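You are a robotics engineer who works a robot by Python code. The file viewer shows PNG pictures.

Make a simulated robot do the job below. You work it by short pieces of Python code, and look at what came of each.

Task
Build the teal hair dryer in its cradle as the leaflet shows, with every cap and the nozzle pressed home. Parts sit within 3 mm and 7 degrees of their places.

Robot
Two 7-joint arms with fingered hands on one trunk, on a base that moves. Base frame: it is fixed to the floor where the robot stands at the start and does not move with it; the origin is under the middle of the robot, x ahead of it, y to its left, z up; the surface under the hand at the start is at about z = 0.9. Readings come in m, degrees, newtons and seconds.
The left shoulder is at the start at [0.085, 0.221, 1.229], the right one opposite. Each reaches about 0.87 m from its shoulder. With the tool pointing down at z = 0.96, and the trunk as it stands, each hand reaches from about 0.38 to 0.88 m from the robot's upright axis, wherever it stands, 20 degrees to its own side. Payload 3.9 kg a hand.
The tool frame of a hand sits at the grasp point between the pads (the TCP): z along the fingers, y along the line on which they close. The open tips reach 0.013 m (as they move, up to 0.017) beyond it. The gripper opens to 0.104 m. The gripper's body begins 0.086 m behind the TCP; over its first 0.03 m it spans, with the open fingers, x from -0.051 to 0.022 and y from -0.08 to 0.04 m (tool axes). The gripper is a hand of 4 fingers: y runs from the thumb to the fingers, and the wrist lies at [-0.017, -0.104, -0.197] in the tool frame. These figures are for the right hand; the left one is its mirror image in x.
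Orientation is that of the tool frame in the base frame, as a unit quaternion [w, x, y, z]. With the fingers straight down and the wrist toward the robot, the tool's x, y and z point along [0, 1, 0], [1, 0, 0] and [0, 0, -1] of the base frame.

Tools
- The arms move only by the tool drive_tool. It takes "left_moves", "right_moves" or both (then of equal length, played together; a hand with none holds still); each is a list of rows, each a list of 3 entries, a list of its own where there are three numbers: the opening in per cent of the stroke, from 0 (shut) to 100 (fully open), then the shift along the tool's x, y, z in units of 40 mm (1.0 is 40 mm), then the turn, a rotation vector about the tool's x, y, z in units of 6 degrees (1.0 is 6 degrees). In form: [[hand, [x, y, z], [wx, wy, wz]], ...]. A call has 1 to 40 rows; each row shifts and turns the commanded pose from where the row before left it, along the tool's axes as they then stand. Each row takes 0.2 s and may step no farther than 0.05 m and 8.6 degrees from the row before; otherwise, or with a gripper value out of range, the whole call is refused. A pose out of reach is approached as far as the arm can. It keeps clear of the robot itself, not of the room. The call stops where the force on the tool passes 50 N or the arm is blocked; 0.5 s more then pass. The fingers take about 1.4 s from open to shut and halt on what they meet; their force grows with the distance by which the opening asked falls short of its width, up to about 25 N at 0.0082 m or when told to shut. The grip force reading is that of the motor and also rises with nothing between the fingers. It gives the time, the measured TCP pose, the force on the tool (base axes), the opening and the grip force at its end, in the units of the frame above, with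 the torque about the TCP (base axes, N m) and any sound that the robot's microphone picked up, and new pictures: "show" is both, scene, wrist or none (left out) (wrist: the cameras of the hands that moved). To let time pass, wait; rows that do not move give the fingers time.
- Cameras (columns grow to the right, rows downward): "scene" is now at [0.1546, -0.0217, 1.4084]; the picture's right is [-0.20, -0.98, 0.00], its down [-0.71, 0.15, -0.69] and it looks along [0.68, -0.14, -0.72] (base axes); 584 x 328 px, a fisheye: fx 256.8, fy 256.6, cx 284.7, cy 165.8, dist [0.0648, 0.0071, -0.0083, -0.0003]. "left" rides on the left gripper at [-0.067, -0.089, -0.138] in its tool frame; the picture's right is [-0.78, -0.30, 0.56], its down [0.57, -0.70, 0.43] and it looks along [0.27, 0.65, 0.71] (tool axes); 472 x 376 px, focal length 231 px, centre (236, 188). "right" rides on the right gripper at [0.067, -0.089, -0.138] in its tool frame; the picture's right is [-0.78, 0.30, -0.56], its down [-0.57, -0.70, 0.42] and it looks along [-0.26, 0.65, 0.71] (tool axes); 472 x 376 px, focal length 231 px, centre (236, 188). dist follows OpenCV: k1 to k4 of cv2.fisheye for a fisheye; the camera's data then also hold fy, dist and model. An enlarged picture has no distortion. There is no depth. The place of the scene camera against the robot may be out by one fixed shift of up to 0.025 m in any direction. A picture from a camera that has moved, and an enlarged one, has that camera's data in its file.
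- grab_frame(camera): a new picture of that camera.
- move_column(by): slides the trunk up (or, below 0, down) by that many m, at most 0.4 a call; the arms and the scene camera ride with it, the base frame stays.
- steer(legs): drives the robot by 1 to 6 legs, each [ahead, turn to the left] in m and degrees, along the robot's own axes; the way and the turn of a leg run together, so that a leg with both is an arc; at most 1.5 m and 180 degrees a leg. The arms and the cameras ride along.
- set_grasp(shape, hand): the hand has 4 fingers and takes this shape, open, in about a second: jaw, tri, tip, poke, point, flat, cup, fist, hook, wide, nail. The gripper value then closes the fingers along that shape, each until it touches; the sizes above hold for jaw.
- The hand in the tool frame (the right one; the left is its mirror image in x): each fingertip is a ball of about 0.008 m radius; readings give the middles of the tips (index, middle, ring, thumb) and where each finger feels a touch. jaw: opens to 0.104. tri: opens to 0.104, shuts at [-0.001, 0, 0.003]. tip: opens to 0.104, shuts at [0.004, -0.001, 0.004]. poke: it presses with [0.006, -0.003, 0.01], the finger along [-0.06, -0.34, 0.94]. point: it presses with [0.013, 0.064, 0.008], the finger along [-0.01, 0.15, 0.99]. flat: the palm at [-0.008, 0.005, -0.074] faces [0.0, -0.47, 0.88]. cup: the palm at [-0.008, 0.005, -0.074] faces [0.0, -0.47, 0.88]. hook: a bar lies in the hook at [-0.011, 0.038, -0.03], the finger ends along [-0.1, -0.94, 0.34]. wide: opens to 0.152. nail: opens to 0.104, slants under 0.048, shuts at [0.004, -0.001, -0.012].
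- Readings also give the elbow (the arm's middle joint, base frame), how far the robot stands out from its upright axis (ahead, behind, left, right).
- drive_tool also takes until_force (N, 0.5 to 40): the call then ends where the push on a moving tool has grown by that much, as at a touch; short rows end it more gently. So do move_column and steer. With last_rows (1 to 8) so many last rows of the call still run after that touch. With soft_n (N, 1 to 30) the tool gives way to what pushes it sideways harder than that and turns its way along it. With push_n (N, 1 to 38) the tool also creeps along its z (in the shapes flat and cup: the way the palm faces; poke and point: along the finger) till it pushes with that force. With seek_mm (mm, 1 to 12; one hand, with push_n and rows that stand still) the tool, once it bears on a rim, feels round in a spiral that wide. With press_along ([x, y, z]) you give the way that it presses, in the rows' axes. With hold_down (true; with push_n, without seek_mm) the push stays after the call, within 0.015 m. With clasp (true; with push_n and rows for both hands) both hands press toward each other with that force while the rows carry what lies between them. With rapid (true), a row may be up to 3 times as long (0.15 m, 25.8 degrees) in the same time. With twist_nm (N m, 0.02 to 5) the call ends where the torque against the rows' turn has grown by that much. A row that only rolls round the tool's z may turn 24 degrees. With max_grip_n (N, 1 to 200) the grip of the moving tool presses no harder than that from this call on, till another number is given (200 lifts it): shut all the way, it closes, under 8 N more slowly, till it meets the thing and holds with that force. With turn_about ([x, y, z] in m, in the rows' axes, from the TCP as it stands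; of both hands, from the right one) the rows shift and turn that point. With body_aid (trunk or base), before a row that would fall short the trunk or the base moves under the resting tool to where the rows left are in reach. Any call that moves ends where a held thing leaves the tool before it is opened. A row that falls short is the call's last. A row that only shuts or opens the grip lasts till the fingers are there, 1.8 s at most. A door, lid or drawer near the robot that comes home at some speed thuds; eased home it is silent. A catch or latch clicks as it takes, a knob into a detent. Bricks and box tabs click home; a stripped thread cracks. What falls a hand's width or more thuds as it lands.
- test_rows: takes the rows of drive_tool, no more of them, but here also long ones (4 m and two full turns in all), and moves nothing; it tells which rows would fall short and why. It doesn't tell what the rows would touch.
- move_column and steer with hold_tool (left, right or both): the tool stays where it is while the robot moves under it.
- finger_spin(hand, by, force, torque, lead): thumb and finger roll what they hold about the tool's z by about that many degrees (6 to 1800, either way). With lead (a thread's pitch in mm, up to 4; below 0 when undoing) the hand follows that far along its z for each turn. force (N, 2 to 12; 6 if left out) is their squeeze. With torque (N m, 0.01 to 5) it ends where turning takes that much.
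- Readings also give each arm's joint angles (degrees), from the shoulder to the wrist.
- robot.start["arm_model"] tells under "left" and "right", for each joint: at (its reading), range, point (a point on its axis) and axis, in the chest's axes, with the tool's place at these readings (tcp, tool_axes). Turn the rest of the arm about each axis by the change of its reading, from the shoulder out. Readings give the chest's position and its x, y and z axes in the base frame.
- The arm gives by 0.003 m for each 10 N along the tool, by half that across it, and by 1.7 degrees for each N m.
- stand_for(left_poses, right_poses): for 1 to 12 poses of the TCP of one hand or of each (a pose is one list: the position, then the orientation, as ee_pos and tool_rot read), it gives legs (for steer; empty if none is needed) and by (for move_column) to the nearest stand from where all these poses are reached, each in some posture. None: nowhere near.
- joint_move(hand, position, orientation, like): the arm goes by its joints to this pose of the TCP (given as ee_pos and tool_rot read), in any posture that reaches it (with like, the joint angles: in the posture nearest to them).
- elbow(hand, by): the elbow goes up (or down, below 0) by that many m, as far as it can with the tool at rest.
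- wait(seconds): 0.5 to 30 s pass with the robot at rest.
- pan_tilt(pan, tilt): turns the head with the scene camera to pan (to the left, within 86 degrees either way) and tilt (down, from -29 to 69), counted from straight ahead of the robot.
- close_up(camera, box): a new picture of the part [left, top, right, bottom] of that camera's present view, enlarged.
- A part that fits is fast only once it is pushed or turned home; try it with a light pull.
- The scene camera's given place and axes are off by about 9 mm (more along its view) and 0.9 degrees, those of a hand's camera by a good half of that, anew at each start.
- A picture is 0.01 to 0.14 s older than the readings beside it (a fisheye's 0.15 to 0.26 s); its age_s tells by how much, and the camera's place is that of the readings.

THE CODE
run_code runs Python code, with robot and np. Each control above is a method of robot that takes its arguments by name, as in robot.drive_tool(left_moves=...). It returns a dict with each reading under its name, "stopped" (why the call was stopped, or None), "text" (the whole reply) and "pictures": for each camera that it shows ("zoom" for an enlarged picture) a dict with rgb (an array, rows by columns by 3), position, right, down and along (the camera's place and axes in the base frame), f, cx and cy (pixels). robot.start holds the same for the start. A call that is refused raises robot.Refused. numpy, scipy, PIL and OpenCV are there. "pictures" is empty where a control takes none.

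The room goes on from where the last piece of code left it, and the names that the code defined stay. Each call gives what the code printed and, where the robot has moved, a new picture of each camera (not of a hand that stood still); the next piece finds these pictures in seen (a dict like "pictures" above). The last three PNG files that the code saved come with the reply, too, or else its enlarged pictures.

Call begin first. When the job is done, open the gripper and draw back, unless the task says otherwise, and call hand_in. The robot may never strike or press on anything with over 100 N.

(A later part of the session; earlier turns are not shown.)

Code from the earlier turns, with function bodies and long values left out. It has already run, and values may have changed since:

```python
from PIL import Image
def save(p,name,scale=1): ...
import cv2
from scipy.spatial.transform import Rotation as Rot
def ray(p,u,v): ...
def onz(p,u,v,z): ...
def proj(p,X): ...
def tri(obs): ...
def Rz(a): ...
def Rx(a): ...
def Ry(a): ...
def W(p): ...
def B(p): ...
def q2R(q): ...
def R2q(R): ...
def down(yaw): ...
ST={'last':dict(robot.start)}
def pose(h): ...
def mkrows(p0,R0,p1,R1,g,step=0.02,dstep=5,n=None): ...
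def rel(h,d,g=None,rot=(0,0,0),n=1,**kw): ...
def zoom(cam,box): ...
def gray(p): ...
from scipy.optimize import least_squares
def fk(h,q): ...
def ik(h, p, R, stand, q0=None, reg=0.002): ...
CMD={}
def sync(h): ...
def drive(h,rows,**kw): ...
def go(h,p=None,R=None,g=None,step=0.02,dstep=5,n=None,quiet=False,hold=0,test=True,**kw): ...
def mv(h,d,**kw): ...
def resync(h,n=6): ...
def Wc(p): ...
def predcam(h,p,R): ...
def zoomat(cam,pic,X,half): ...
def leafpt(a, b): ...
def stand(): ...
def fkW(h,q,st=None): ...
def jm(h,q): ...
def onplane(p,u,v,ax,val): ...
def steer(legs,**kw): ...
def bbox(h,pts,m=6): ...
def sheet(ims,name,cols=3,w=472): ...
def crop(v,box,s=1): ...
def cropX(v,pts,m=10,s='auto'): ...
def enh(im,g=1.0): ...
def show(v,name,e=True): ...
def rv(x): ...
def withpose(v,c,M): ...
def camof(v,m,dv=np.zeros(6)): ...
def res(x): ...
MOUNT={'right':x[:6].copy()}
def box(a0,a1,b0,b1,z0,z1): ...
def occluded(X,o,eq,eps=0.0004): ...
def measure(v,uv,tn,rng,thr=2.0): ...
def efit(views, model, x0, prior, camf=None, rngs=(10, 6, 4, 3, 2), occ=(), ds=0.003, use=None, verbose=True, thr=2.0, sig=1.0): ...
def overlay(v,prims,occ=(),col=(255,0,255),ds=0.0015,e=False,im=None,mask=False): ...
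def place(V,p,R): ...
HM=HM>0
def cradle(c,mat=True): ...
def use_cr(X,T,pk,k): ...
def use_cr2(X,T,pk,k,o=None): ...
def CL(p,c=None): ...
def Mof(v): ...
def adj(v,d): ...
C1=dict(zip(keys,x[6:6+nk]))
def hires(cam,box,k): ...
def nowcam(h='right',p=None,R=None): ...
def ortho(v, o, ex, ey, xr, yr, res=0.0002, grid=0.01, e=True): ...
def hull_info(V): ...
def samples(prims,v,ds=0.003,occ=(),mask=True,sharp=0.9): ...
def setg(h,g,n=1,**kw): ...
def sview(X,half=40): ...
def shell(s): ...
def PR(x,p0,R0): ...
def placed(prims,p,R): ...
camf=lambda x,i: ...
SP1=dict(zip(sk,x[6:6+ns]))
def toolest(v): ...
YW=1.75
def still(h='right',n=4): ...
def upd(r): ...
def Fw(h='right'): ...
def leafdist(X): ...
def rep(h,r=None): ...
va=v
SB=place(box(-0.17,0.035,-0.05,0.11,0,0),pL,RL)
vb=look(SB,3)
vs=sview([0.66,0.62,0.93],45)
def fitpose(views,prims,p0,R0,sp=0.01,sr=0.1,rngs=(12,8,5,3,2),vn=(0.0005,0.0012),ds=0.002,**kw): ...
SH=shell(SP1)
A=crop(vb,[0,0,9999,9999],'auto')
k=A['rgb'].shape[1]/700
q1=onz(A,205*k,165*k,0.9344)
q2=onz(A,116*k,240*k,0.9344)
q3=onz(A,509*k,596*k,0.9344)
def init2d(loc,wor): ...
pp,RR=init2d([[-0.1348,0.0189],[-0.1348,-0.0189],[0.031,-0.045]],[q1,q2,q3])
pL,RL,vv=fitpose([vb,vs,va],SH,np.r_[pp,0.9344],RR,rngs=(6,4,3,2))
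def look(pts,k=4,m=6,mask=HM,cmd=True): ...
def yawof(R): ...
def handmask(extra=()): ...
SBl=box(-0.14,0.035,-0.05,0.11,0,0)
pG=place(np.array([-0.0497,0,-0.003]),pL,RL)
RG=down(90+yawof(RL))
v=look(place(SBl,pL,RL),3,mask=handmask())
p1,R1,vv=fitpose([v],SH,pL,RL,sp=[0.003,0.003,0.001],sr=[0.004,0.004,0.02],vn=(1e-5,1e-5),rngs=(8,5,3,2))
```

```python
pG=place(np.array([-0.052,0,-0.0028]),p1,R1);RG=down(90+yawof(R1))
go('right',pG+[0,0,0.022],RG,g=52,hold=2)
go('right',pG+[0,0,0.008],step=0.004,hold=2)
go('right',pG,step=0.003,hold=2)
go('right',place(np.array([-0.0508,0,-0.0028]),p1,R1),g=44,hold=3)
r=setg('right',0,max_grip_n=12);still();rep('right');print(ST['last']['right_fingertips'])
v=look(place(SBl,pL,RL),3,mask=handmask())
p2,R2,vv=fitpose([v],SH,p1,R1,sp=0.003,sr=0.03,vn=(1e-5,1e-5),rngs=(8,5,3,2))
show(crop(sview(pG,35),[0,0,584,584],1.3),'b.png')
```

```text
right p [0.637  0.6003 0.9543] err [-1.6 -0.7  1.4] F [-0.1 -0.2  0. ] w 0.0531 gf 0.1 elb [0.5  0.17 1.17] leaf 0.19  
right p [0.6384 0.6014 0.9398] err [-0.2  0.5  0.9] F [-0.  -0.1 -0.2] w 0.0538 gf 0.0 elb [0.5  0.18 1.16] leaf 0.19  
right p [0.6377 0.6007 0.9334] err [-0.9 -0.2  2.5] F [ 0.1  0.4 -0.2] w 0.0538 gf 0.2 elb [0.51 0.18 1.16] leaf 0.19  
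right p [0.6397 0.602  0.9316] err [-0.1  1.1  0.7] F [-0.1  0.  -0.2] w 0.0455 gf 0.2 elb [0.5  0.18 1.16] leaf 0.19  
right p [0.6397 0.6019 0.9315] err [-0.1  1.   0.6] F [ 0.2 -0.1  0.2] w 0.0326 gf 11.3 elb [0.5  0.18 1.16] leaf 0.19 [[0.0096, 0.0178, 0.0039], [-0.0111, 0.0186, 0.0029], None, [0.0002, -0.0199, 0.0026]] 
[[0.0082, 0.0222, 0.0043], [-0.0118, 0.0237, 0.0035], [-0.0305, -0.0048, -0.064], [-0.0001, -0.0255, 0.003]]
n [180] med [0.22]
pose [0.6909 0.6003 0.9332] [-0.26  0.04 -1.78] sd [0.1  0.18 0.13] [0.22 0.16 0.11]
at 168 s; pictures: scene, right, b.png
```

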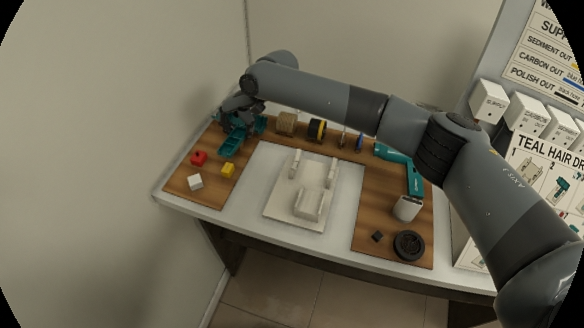

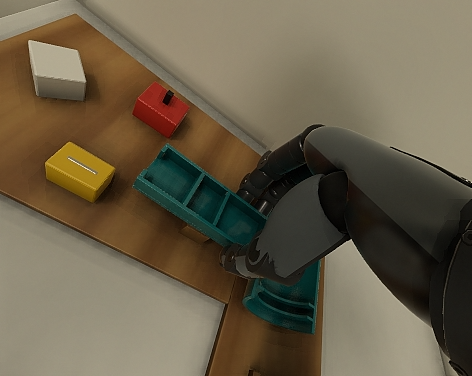

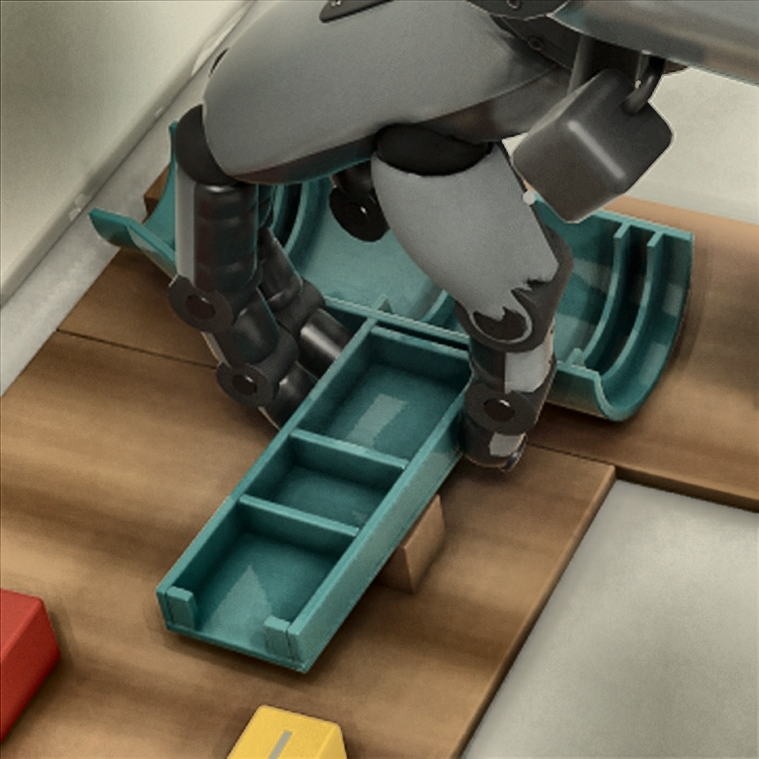

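```python
mv('right',[0,0,0.008],step=0.003,hold=2)
mv('right',[0,-0.01,0.075],step=0.012,hold=2)
def inhand(p,R): 
    pt,Rt=CMD['right'];return Rt.T@(p-pt),Rt.T@R
def fromhand(hp,hR):
    pt,Rt=CMD['right'];return pt+Rt@hp,Rt@hR
pe=p2+[0,-0.01,0.083]
v=look(place(SBl,pe,R2),4,mask=handmask())
p3,R3,vv=fitpose([v],SH,pe,R2,sp=0.003,sr=0.05,vn=(1e-5,1e-5),rngs=(10,6,3,2))
HP=inhand(p3,R3);print(HP)
Image.fromarray(overlay(crop(v,[0,0,9999,9999],'auto'),placed(SH,p3,R3),mask=True)).save('a.png')
def toolfor(p,R,HP):
    Rt=R@HP[1].T;return p-Rt@HP[0],Rt
pC=np.array([C1['u'],C1['v'],0.9533]);RC=Rz(np.degrees(C1['yaw']))
pt,Rt=toolfor(pC+[0,0,0.06],RC,HP)
go('right',pt,Rt,step=0.015,hold=2)
```

```text
right p [0.6402 0.601  0.9376] err [ 0.4  0.1 -1.3] F [-0.2 -0.3 -0.5] w 0.0324 gf 12.3 elb [0.5  0.18 1.16] leaf 0.19 [[0.0096, 0.0187, 0.0038], [-0.0108, 0.018, 0.0047], None, [-0.0008, -0.0193, 0.0028]] 
right p [0.6384 0.5915 1.0143] err [-1.4  0.6  0.4] F [-0.   0.2 -0.2] w 0.0324 gf 12.3 elb [0.51 0.16 1.19] leaf 0.19 [[0.0085, 0.0182, 0.0036], [-0.0104, 0.0168, 0.0046], None, [0.0006, -0.02, 0.0036]] 
n [204] med [0.48]
pose [0.6905 0.587  1.0171] [ 0.05 -0.42 -3.07] sd [0.07 0.2  0.12] [0.26 0.18 0.12]
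(array([-0.0508, -0.0025, -0.0032]), array([[-0.9996, -0.0257,  0.0074],
       [-0.0257,  0.9997, -0.0007],
       [-0.0073, -0.0009, -1.    ]]))
right p [0.5409 0.3698 1.0095] err [ 0.5  1.1 -1. ] F [ 0.   0.  -0.2] w 0.0304 gf 11.9 elb [ 0.46 -0.07  1.22] leaf 0.19 [[0.0092, 0.0175, 0.0036], [-0.0111, 0.0178, 0.0041], None, [0.0003, -0.0198, 0.0024]]
at 175 s; pictures: scene, right, a.png
```

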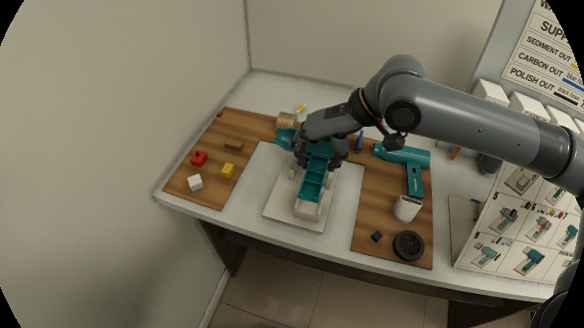

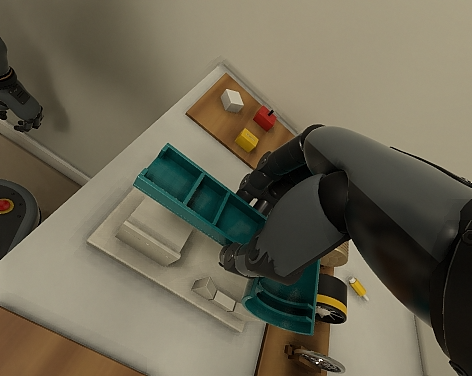

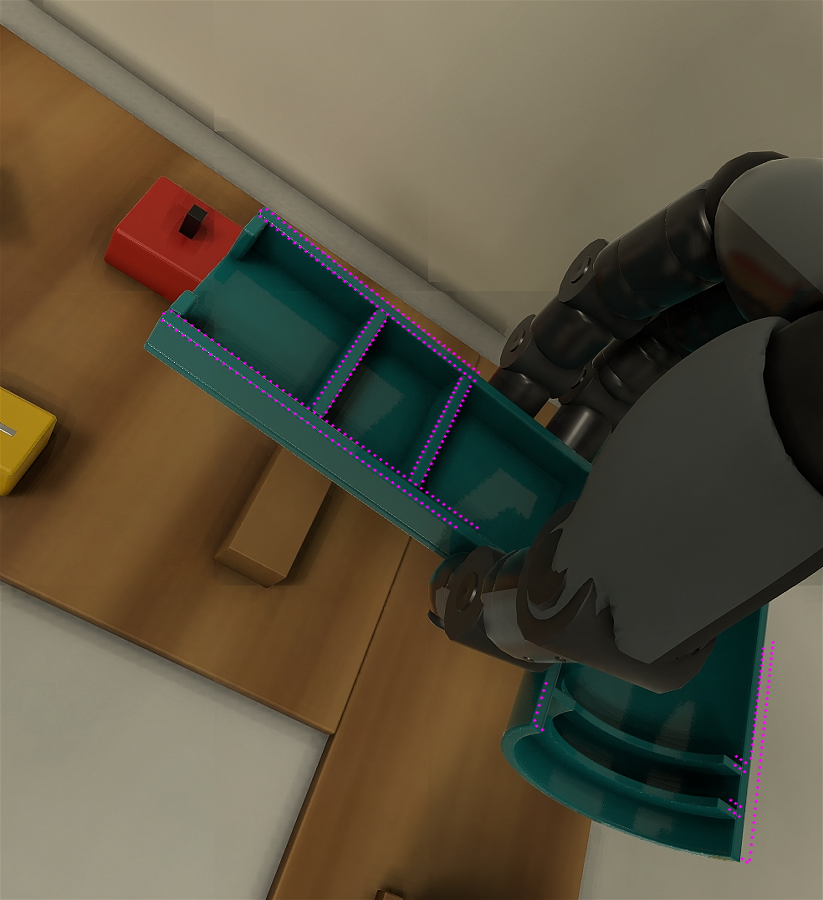

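```python
def ball(c,r): return np.array(c)+r*np.array([[1,0,0],[-1,0,0],[0,1,0],[0,-1,0],[0,0,1],[0,0,-1]]+[[a*.577,b*.577,d*.577] for a in(1,-1) for b in(1,-1) for d in(1,-1)])
def handocc(h='right'):
    tips=np.array(ST['last'][h+'_fingertips']);p,R=CMD[h];s=1 if h=='right' else -1;O=[]
    for i,t in enumerate(tips[:3]):
        kn=np.array([s*[0.011,-0.012,-0.035][i],0.028,-0.085])
        if t[2]>-0.03:
            mid=np.array([t[0],max(t[1]+0.017,0.04),-0.035]);O+=[np.r_[ball(t,0.0105),ball(mid,0.013)],np.r_[ball(mid,0.013),ball(kn,0.014)]]
        else: O.append(np.r_[ball(t,0.011),ball([t[0],0.035,-0.04],0.013),ball(kn,0.014)])
    t=tips[3];mid=np.array([0,t[1]-0.016,-0.02]);O+=[np.r_[ball(t,0.012),ball(mid,0.014)],np.r_[ball(mid,0.015),ball([0,-0.03,-0.07],0.024)]]
    O.append(np.r_[box(-0.05*s,0.023*s,-0.06,0.04,-0.11,-0.08),ball([-0.017*s,-0.104,-0.197],0.05)]);O.append(ball([0.067*s,-0.089,-0.138],0.03))
    return [place(V,p,R) for V in O]
def halfcyl(R_,b0,b1,sg=-1,n=9): return np.array([[R_*np.cos(t),b,sg*R_*np.sin(t)] for t in np.linspace(0,np.pi,n) for b in(b0,b1)])
def shellocc(sg=-1): return [np.r_[halfcyl(0.031,-0.045,0.076,sg),halfcyl(0.022,0.0958,0.096,sg)],halfcyl(0.022,0.0958,0.1078,sg),box(-0.1348,-0.028,-0.0189,0.0189,0,sg*0.014)]
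def joint(views,static,prims,p0,R0,objocc=(),statocc=(),sp=0.004,sr=0.05,vn=(0.001,0.002),rngs=(10,6,4,3,2),ds=0.0025,selfocc=True):
    x=np.zeros(6+6*len(views));sg=np.r_[np.ones(3)*sp,np.ones(3)*sr,np.tile([vn[0]]*3+[vn[1]]*3,len(views))]
    HO=handocc();ns=len(static);As=np.concatenate(static);Ao=np.concatenate(prims)
    for rng in rngs:
        p,R=PR(x,p0,R0);D=[]
        for k,v in enumerate(views):
            c=adj(v,x[6+6*k:12+6*k]);ho=HO[:-1] if v['cam']=='right' else HO
            for mov,pr,oc_ in((0,static,ho+placed(objocc,p,R)+list(statocc)),(1,placed(prims,p,R),ho+list(statocc))):
                i,j,t,pk=samples(pr,c,ds,oc_,mask=False);A=np.concatenate(pr)
                if len(i)==0: continue
                X=A[i]*(1-t)+A[j]*t;uv=proj(c,X);tn=proj(c,X+1e-3*(A[j]-A[i]))-uv;tn/=np.linalg.norm(tn,axis=1,keepdims=True)+1e-12
                m_,nr,ok=measure(v,uv,tn,rng if mov else min(rng,6));A=Ao if mov else As
                if ok.any(): D.append((k,mov,(A[i]*(1-t)+A[j]*t)[ok],m_[ok],nr[ok]))
        def parts(x):
            p,R=PR(x,p0,R0);return [((proj(adj(views[k],x[6+6*k:12+6*k]),place(X,p,R) if mov else X)-m_)*nr).sum(1) for k,mov,X,m_,nr in D]
        sc=max(rng/4,0.7)
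        def f(x):
            e=np.concatenate(parts(x));return np.r_[np.sign(e)*np.sqrt(np.log1p((e/sc)**2))/2,x/sg]
        so=least_squares(f,x,x_scale='jac',max_nfev=20);x=so.x
    sd=np.sqrt(np.diag(np.linalg.pinv(so.jac.T@so.jac)));p,R=PR(x,p0,R0)
    print([(d[0],d[1],len(e),round(float(np.median(abs(e))),2)) for d,e in zip(D,parts(x))],'cam',(x[6:].reshape(-1,6)*[1000,1000,1000,57,57,57]).round(1).tolist())
    print(' pose',p,Rot.from_matrix(R).as_euler('xyz',degrees=True).round(2),'sd',(sd[:3]*1000).round(2),np.degrees(sd[3:6]).round(2))
    vv=[adj(views[k],x[6+6*k:12+6*k]) for k in range(len(views))]
    def draw(name,pts=None,w=700):
        ims=[]
        for v in vv:
            c=crop(v,[0,0,9999,9999],'auto') if pts is None else cropX(v,pts);ho=HO[:-1] if v['cam']=='right' else HO
            im=overlay(c,static,ho+placed(objocc,p,R)+list(statocc),col=(255,255,0),ds=0.003,e=True);ims.append(overlay(c,placed(prims,p,R),ho+list(statocc),im=im,ds=0.002))
        sheet(ims,name,len(ims),w)
    return p,R,draw
CR=cradle(C1,mat=False)
def obs2(pts,X,k=4,half=42): return [look(pts,k,mask=None),sview(X,half)]
crb=CL(box(-0.145,0.04,-0.045,0.11,0.9,0.96))
pe,Re=fromhand(*HP);Re=Rz(0.7)@Re
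vs=obs2(np.r_[crb,place(SBl,pe,Re)],[0.55,0.39,0.96],half=55)
p4,R4,dr=joint(vs,CR,SH,pe,Re,shellocc());dr('a.png')
```

```text
[(0, 0, 499, 0.64), (0, 1, 198, 0.29), (1, 0, 708, 0.31), (1, 1, 291, 0.21)] cam [[-0.0, 1.3, -1.6, 0.0, -0.2, 0.1], [0.6, 0.4, 0.8, -0.1, 0.1, -0.1]]
 pose [0.5918 0.3714 1.0105] [-0.4   0.27  2.63] sd [0.11 0.12 0.15] [0.09 0.07 0.06]
at 175 s; pictures: a.png
```

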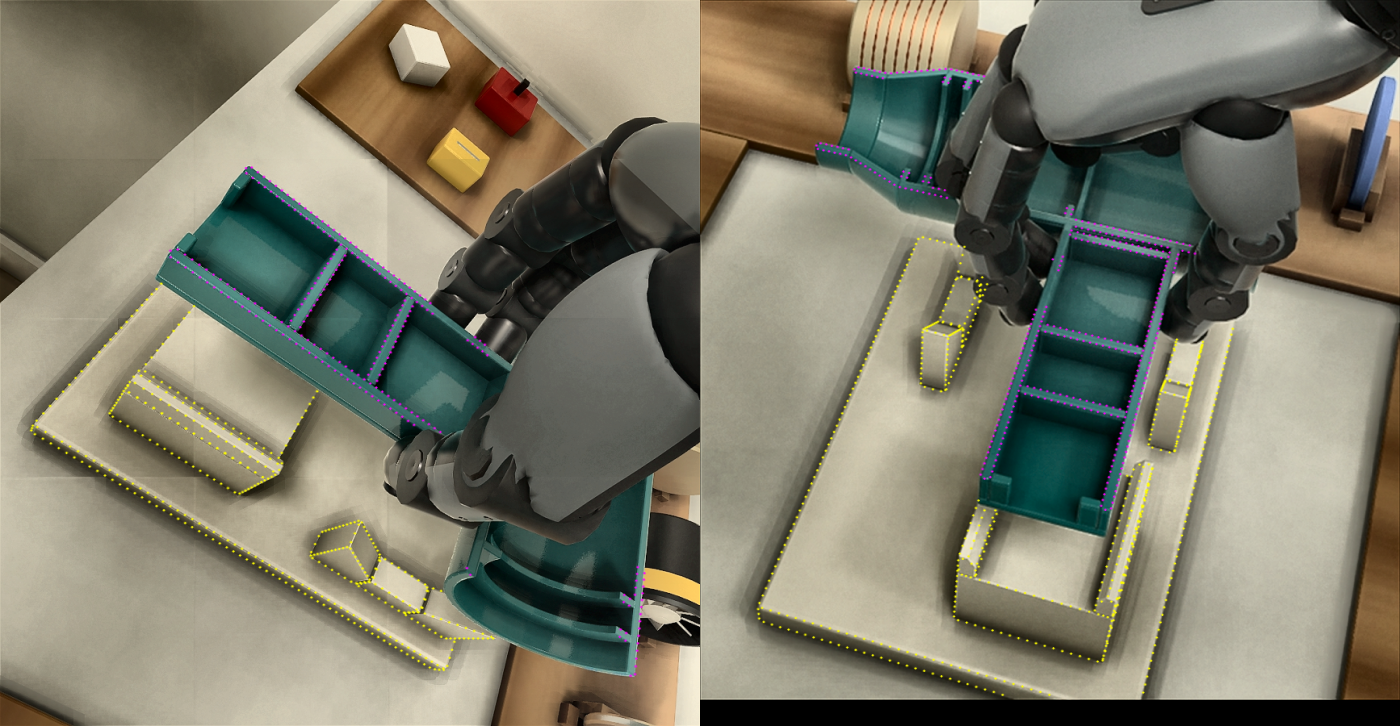

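```python
HP=inhand(p4,R4)
go('right',*toolfor(pC+[0,0,0.014],RC,HP),step=0.008,hold=2)
pe,Re=fromhand(*HP)
vs=obs2(np.r_[crb,place(SBl,pe,Re)],[0.55,0.39,0.95],half=50)
p4,R4,dr=joint(vs,CR,SH,pe,Re,shellocc(),rngs=(6,4,3,2));dr('a.png',w=600);print(((p4-pC)*1000).round(1))
```

```text
right p [0.5393 0.367  0.9667] err [-0.6 -0.3 -0.3] F [-0.1 -0.3 -0.2] w 0.0305 gf 12.0 elb [ 0.46 -0.07  1.2 ] leaf 0.18 [[0.0087, 0.0182, 0.004], [-0.0106, 0.0184, 0.0041], None, [0.0004, -0.0202, 0.0031]] 
[(0, 0, 437, 0.5), (0, 1, 206, 0.3), (1, 0, 505, 0.38), (1, 1, 287, 0.24)] cam [[0.1, -0.7, -0.7, 0.2, -0.2, -0.1], [0.4, 0.5, -0.7, -0.0, 0.0, -0.1]]
 pose [0.5916 0.3675 0.9683] [ 0.22 -0.13  1.56] sd [0.09 0.1  0.16] [0.1  0.07 0.05]
[ 0.3 -1.7 15. ]
at 177 s; pictures: scene, right, a.png
```

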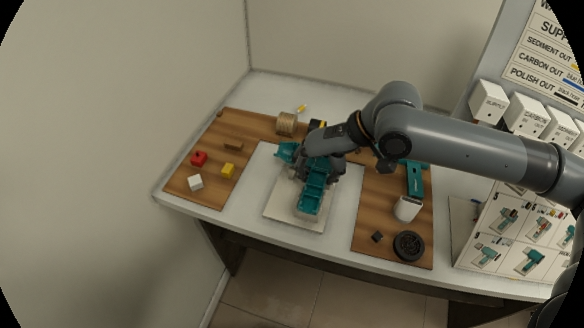

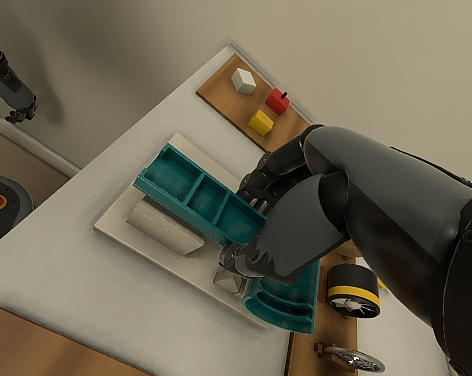

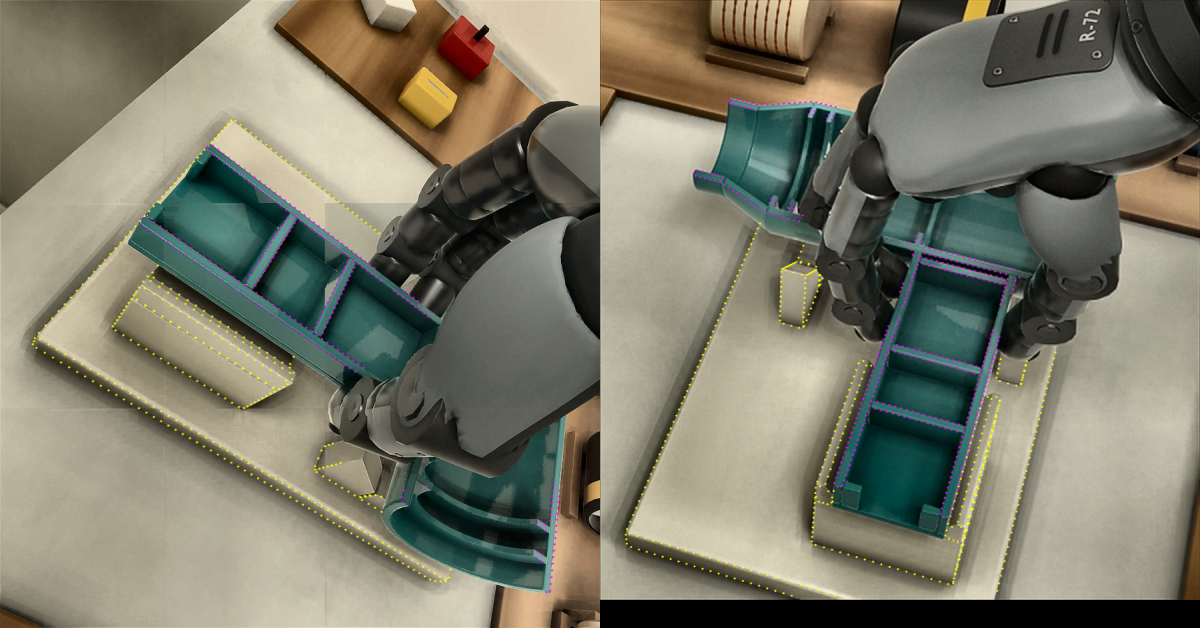

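```python
def descend(total,step=0.002,fmax=3.0,F0=None,d=(0,0,-1),h='right',hold=3):
    if F0 is None: F0=still(h,6)
    d=np.array(d,float);s=0
    while s<total-1e-6:
        st=min(step,total-s);mv(h,d*st,quiet=True,hold=hold);s+=st;F=Fw(h)-F0
        print('  %.1f'%(s*1000),'F',F.round(1),'err',((pose(h)[0]-CMD[h][0])*1000).round(1),'w',ST['last'][h+'_width'])
        if -F@d>fmax or np.linalg.norm(F)>2.5*fmax: return True
    return False
mv('right',[-0.0002,0.0013,-0.003],hold=2)
F0=still('right',6)
descend(0.008,0.002,3,F0)
pe=pC+[0,0,0.004]
vs=obs2(np.r_[crb,place(SBl,pe,Re)],[0.55,0.39,0.95],half=50)
p4,R4,dr=joint(vs,CR,SH,pe,RC,shellocc(),rngs=(6,4,3,2));print(((p4-pC)*1000).round(1));dr('a.png',w=500)
```

```text
right p [0.5384 0.37   0.9645] err [-1.3  1.4  0.5] F [ 0.3 -0.2 -0.3] w 0.0312 gf 11.7 elb [ 0.46 -0.07  1.2 ] leaf 0.18 [[0.0086, 0.0175, 0.0042], [-0.0104, 0.0187, 0.004], None, [0.0004, -0.0193, 0.0027]] 
  2.0 F [-0.2  0.1 -0.1] err [-1.2 -0.2  1.3] w 0.0312
  4.0 F [-0.4 -0.  -0.5] err [-0.1 -1.   0.9] w 0.0312
  6.0 F [-0.1  0.1 -0.4] err [-0.2 -0.4  2. ] w 0.0312
  8.0 F [-0.   0.4 -0.3] err [0.1 0.7 1.5] w 0.0312
[(0, 0, 383, 0.51), (0, 1, 204, 0.3), (1, 0, 460, 0.38), (1, 1, 300, 0.29)] cam [[-0.9, -0.7, 0.9, 0.3, -0.1, -0.1], [0.8, 0.7, -0.5, -0.0, 0.0, -0.1]]
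 pose [0.5906 0.3695 0.9588] [-0.23  0.07  1.97] sd [0.08 0.1  0.17] [0.1  0.08 0.06]
[-0.7  0.4  5.5]
at 183 s; pictures: scene, right, a.png
```

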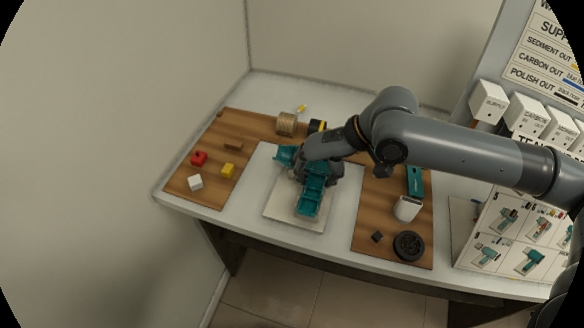

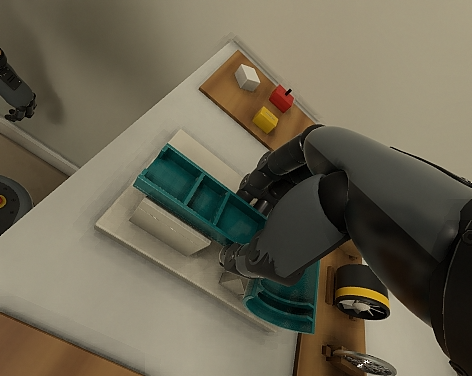

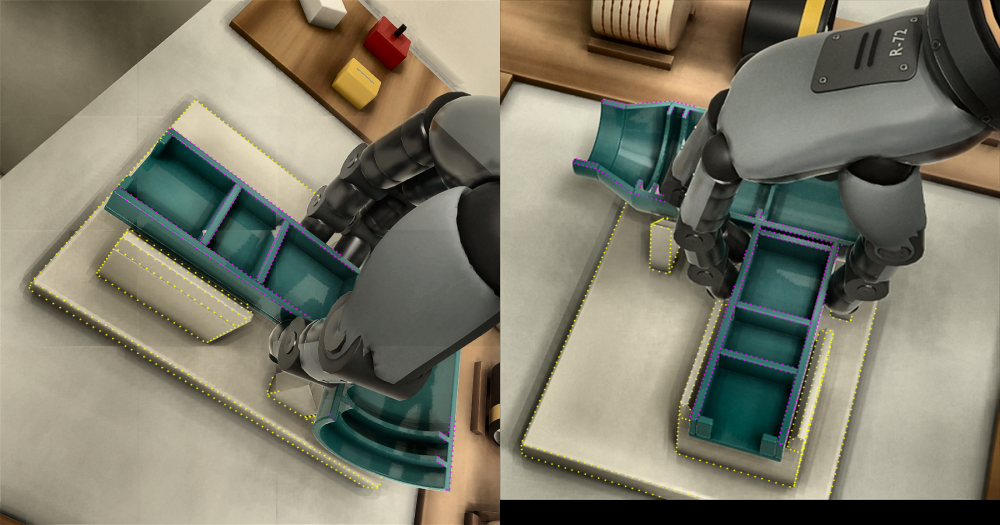

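```python
mv('right',[0.0006,0,0],quiet=True)
descend(0.010,0.0012,2.5,F0)
vs=obs2(np.r_[crb,place(SBl,pC,Re)],[0.55,0.39,0.95],half=50)
p4,R4,dr=joint(vs,CR,SH,pC,RC,shellocc(),rngs=(6,4,3,2));print(((p4-pC)*1000).round(1));rep('right')
```

```text
1.2 F [-0.3 -0.3 -0.3] err [-0.9 -1.5  2.7] w 0.0312
  2.4 F [-0.3  0.2 -0. ] err [-0.3 -0.3  1.4] w 0.0312
  3.6 F [-0.2 -0.3 -0.1] err [-0.2  0.8  1. ] w 0.0312
  4.8 F [-0.1 -1.9  0.5] err [-0.9  1.2  0.7] w 0.0314
  6.0 F [ 0.3 -0.9  1. ] err [-1.   0.8  2.1] w 0.0318
  7.2 F [ 0.1 -0.2  2.4] err [-0.9  0.8  3. ] w 0.0318
  8.4 F [ 0.3 -1.6  4.6] err [-0.2  2.1  2.7] w 0.032
[(0, 0, 247, 0.35), (0, 1, 140, 0.58), (1, 0, 429, 0.28), (1, 1, 306, 0.33)] cam [[-0.6, 0.6, 0.8, -0.3, -0.0, -0.1], [0.7, 0.2, -0.2, -0.0, 0.1, -0.1]]
 pose [0.5907 0.3696 0.953 ] [ 0.11 -0.16  1.78] sd [0.08 0.12 0.19] [0.13 0.1  0.07]
[-0.6  0.5 -0.3]
right p [0.5401 0.3707 0.9503] err [-0.2  2.1  2.7] F [ 0.5 -1.7  4.2] w 0.032 gf 12.2 elb [ 0.46 -0.07  1.2 ] leaf 0.17 [[0.0086, 0.0167, 0.0044], [-0.0112, 0.0177, 0.0039], None, [-0.0001, -0.0216, 0.0024]]
at 189 s; pictures: scene, right, 501_zoom.png, 502_zoom.png, 504_zoom.png
```

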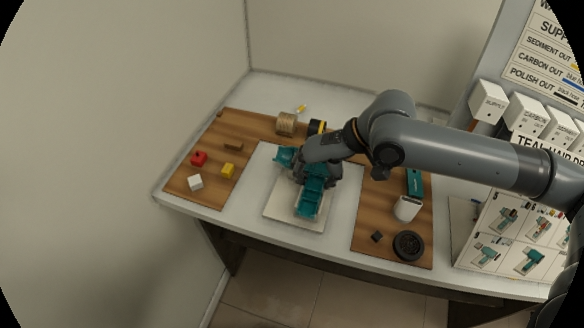

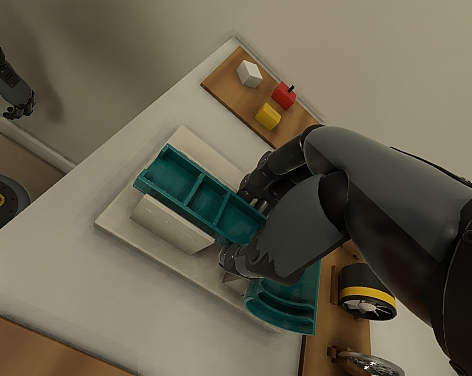

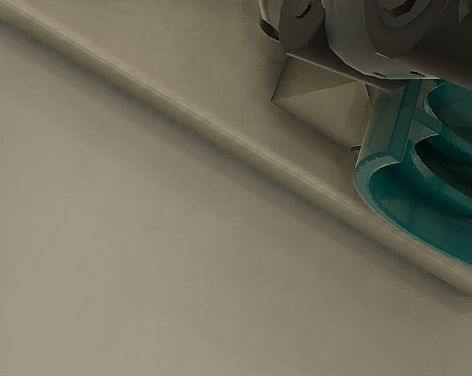

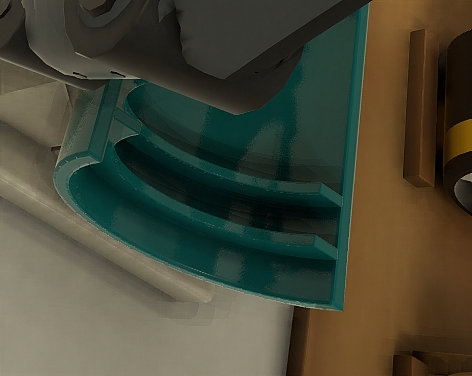

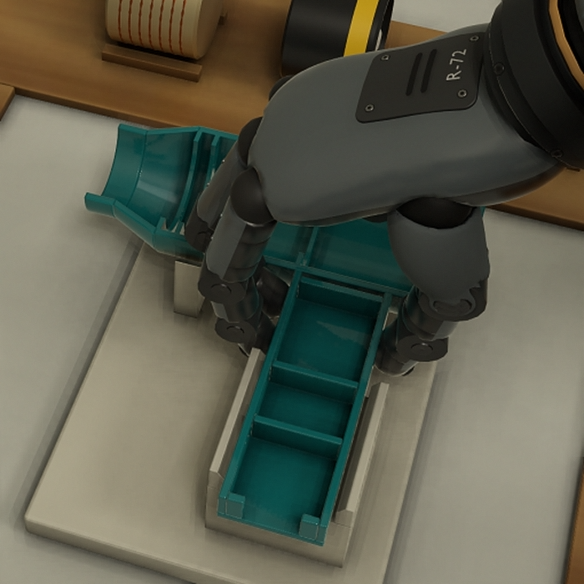

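```python
mv('right',[0,0,0.001],quiet=True)
setg('right',48);still('right',2);rep('right')
mv('right',[-0.0005,0,0.025],step=0.005);mv('right',[0,0,0.05])
go('right',[0.62,0.30,1.04],down(80),g=100,hold=2)
v1=look(np.r_[crb,box(0.66,0.76,0.24,0.53,0.9,0.96)],3.5,mask=handmask(),cmd=False)
go('right',[0.68,0.27,1.05],down(60),hold=2)
PB=box(0.68,0.76,0.24,0.53,0.9,0.965)
v2=look(np.r_[crb,PB],3.5,mask=handmask(),cmd=False)
show(v1,'a.png');show(v2,'b.png')
```

```text
right p [0.5397 0.37   0.9502] err [-0.5  1.4  1.6] F [-0.  -0.4 -0.2] w 0.0496 gf 0.0 elb [ 0.46 -0.07  1.2 ] leaf 0.17  
right p [0.5369 0.369  0.9737] err [-2.9  0.3  0.1] F [-0.2  0.5 -0.2] w 0.0496 gf 0.0 elb [ 0.46 -0.07  1.21] leaf 0.18  
right p [0.5384 0.3701 1.0234] err [-1.4  1.5 -0.2] F [ 0.   0.  -0.4] w 0.0496 gf 0.1 elb [ 0.46 -0.07  1.23] leaf 0.19  
right p [0.6195 0.301  1.0411] err [-0.5  1.   1.1] F [ 0.1 -0.4  0.4] w 0.1026 gf 0.0 elb [ 0.43 -0.1   1.26] leaf 0.23  
right p [0.677  0.27   1.0527] err [-3.  -0.   2.7] F [ 0.5 -0.5 -0.2] w 0.1025 gf 0.1 elb [ 0.42 -0.11  1.26] leaf 0.24
at 198 s; pictures: scene, right, a.png, b.png
```

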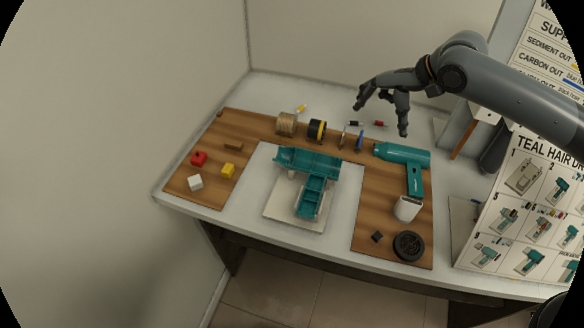

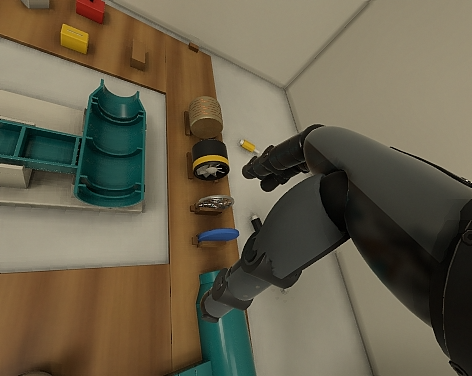

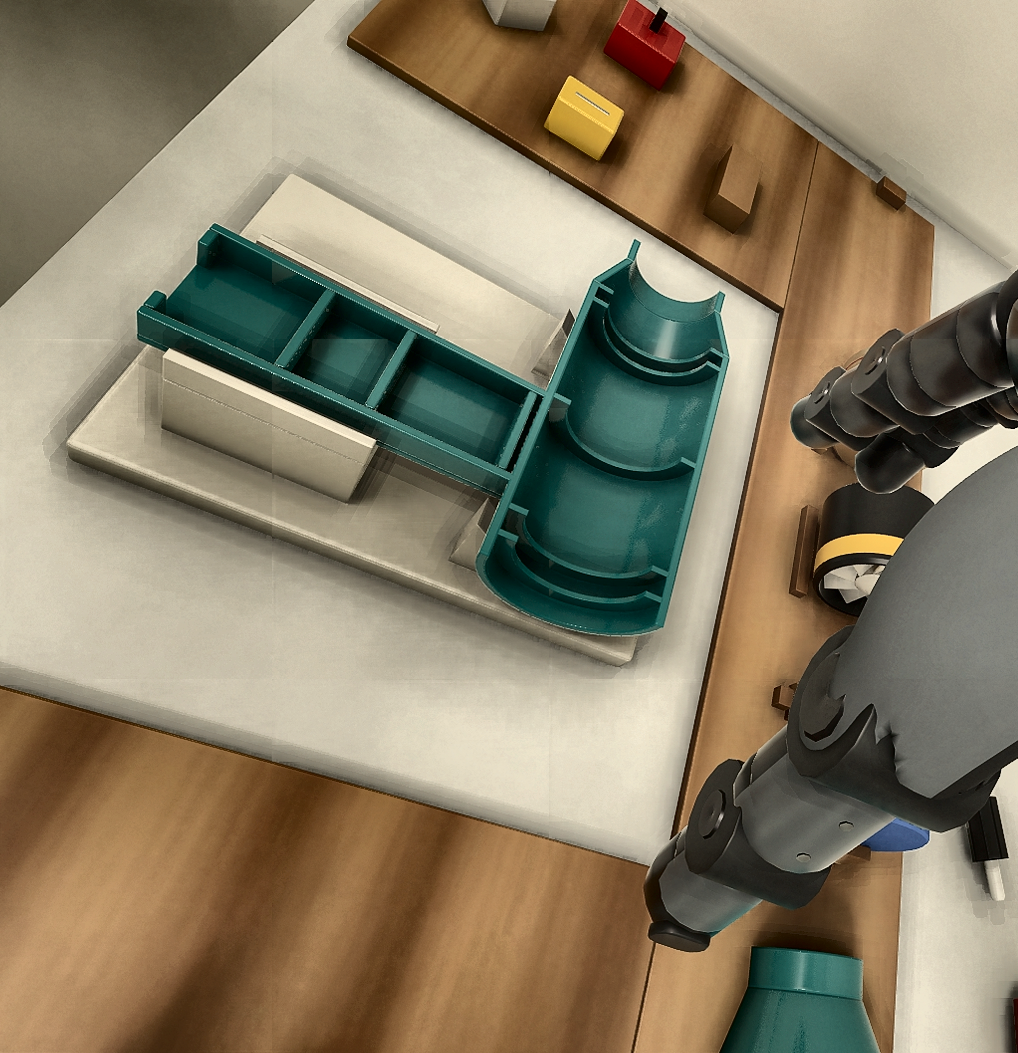

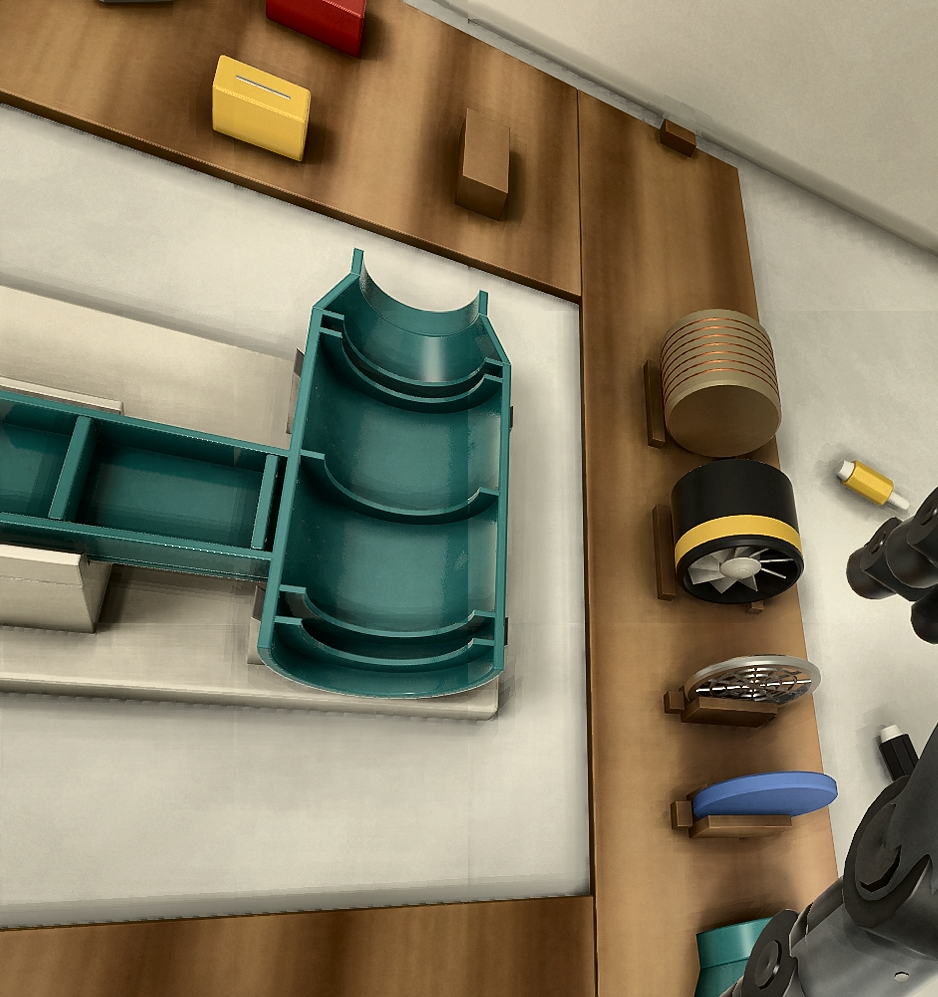

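```python
vs=sview([0.56,0.39,0.94],45)
pS,RS,dr=joint([v1,v2,vs],CR,SH,pC,RC,shellocc(),rngs=(5,3,2));print(((pS-pC)*1000).round(1))
def cyl(r,L,n=40): return np.array([[r*np.cos(t),b,r*np.sin(t)] for t in np.arange(n)*2*np.pi/n for b in(-L/2,L/2)])
go('right',[0.72,0.22,1.07],Rx(0)@down(75),hold=2);v3=look(PB,4,mask=handmask(),cmd=False)
va=sview([0.72,0.44,0.93],40);vb=sview([0.72,0.32,0.93],40)
for n,uv in dict(h=(722,420),m=(739,568),g=(752,680),f=(765,797)).items(): print(n,onz(v2,*uv,0.9305))
show(crop(v3,[0,0,9999,9999],'auto'),'a.png');sheet([enh(va['rgb']),enh(vb['rgb'])],'b.png',2,584)
```

```text
[(0, 0, 510, 0.59), (0, 1, 452, 0.12), (1, 0, 276, 0.65), (1, 1, 351, 0.23), (2, 0, 456, 0.33), (2, 1, 450, 0.24)] cam [[-0.2, -0.4, 0.4, 0.2, -0.1, 0.1], [-0.8, -0.1, -0.4, 0.3, 0.1, -0.0], [0.6, -0.1, -0.6, -0.0, 0.0, -0.1]]
 pose [0.5907 0.3696 0.9532] [ 0.01 -0.19  1.78] sd [0.05 0.07 0.13] [0.07 0.07 0.04]
[-0.6  0.5 -0.1]
right p [0.7169 0.2197 1.0723] err [-3.1 -0.3  2.3] F [-0.3 -0.1  0.2] w 0.1025 gf 0.0 elb [ 0.43 -0.11  1.26] leaf 0.23  
h [0.7192 0.4743 0.9305]
m [0.7222 0.3951 0.9305]
g [0.7241 0.3436 0.9305]
f [0.7257 0.2961 0.9305]
at 199 s; pictures: scene, right, a.png, b.png
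```

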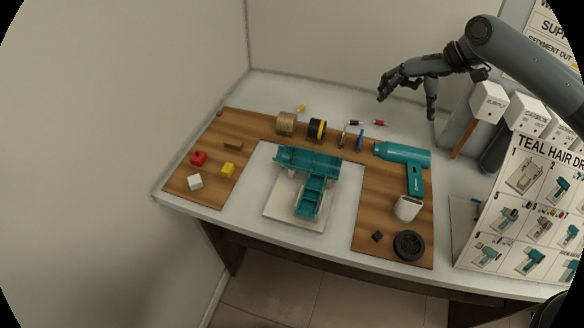

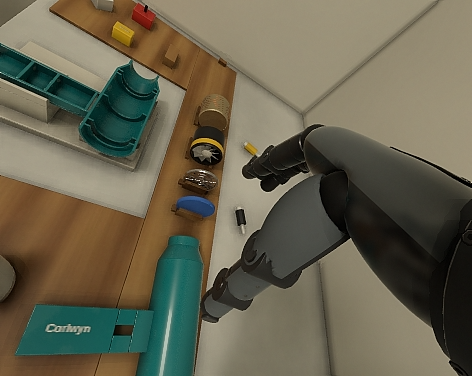

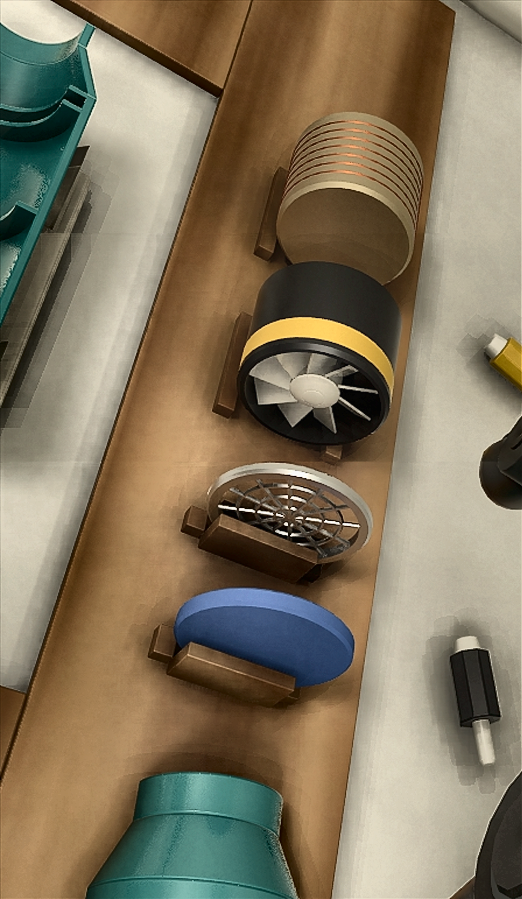

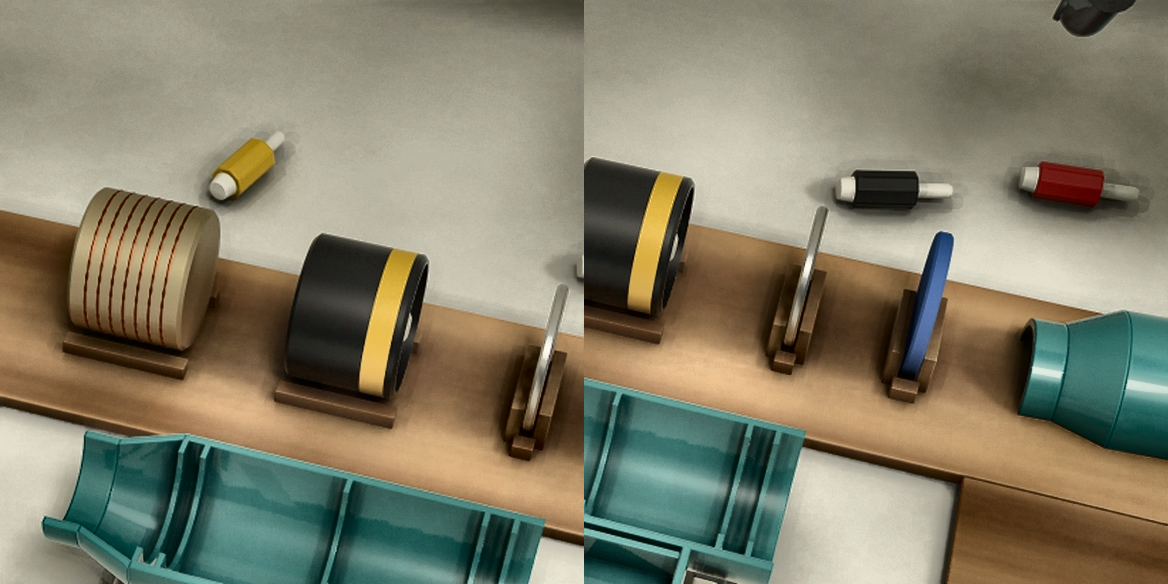

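```python
def register(v,static,occ=(),vn=(0.0015,0.003),rngs=(6,4,2),ds=0.003):
    sg=np.r_[[vn[0]]*3,[vn[1]]*3]
    x,sd=efit([v],lambda x,i:static,np.zeros(6),lambda x:x/sg,lambda x,i:adj(v,x),rngs=rngs,occ=occ,ds=ds,verbose=False);print('reg',(x*[1000,1000,1000,57,57,57]).round(2));return adj(v,x)
SHw=placed(SH,pS,RS)
v2r=register(v2,SHw);var=register(va,SHw);vbr=register(vb,SHw);v3r=register(v3,SHw)
PV=[v2r,v3r,var,vbr]
init=dict(heater=([0.7185,0.4965,0.9305],0.027,0.044),motor=([0.7215,0.416,0.9305],0.027,0.041),grille=([0.724,0.3455,0.9305],0.027,0.0035),filter=([0.7255,0.299,0.9305],0.027,0.006))
def cymodel(x): 
    return [place(cyl(x[7*k+5],x[7*k+6]),x[7*k:7*k+3],Rz(np.degrees(x[7*k+3]))@Rx(np.degrees(x[7*k+4]))) for k in range(4)]
x0=np.r_[np.concatenate([np.r_[p,np.radians(YW),0,r_,L] for p,r_,L in init.values()]),np.zeros(24)];sg4=np.r_[np.tile([0.003,0.003,0.001,0.03,0.03,0.001,0.002],4),np.tile([0.0004]*3+[0.001]*3,4)]
x,sd=efit(PV,lambda x,i:cymodel(x),x0,lambda x:(x-x0)/sg4,lambda x,i:adj(PV[i],x[28+6*i:34+6*i]),rngs=(8,5,3,2),ds=0.003,use=lambda X,T,pk,k:(X[:,2]>0.922))
PARTS={}
for k,n in enumerate(init):
    y=x[7*k:7*k+7];PARTS[n]=dict(p=y[:3].copy(),R=Rz(np.degrees(y[3]))@Rx(np.degrees(y[4])),r=y[5],L=y[6]);print(n,y[:3],np.degrees(y[3:5]).round(2),(y[5:]*1000).round(2))
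sheet([overlay(cropX(adj(PV[i],x[28+6*i:34+6*i]),PB),cymodel(x),ds=0.004) for i in(0,2,3)],'a.png',3,500)
```

```text
reg [-0.97  0.46  0.05  0.13  0.03 -0.04]
reg [ 0.6  -0.08 -0.18 -0.04  0.02 -0.04]
reg [ 0.65 -0.35 -0.15 -0.04  0.03 -0.02]
reg [-0.49  0.6   0.47  0.04  0.03  0.03]
n [169, 198, 133, 103] med [0.29, 0.24, 0.28, 0.2]
heater [0.7191 0.4959 0.9307] [2.54 1.11] [26.92 44.01]
motor [0.7215 0.414  0.9305] [ 0.85 -1.3 ] [27.11 37.74]
grille [0.7237 0.3454 0.9305] [1.96 0.19] [26.76  2.81]
filter [0.725  0.299  0.9303] [ 1.54 -0.34] [26.89  0.02]
at 199 s; pictures: a.png
```

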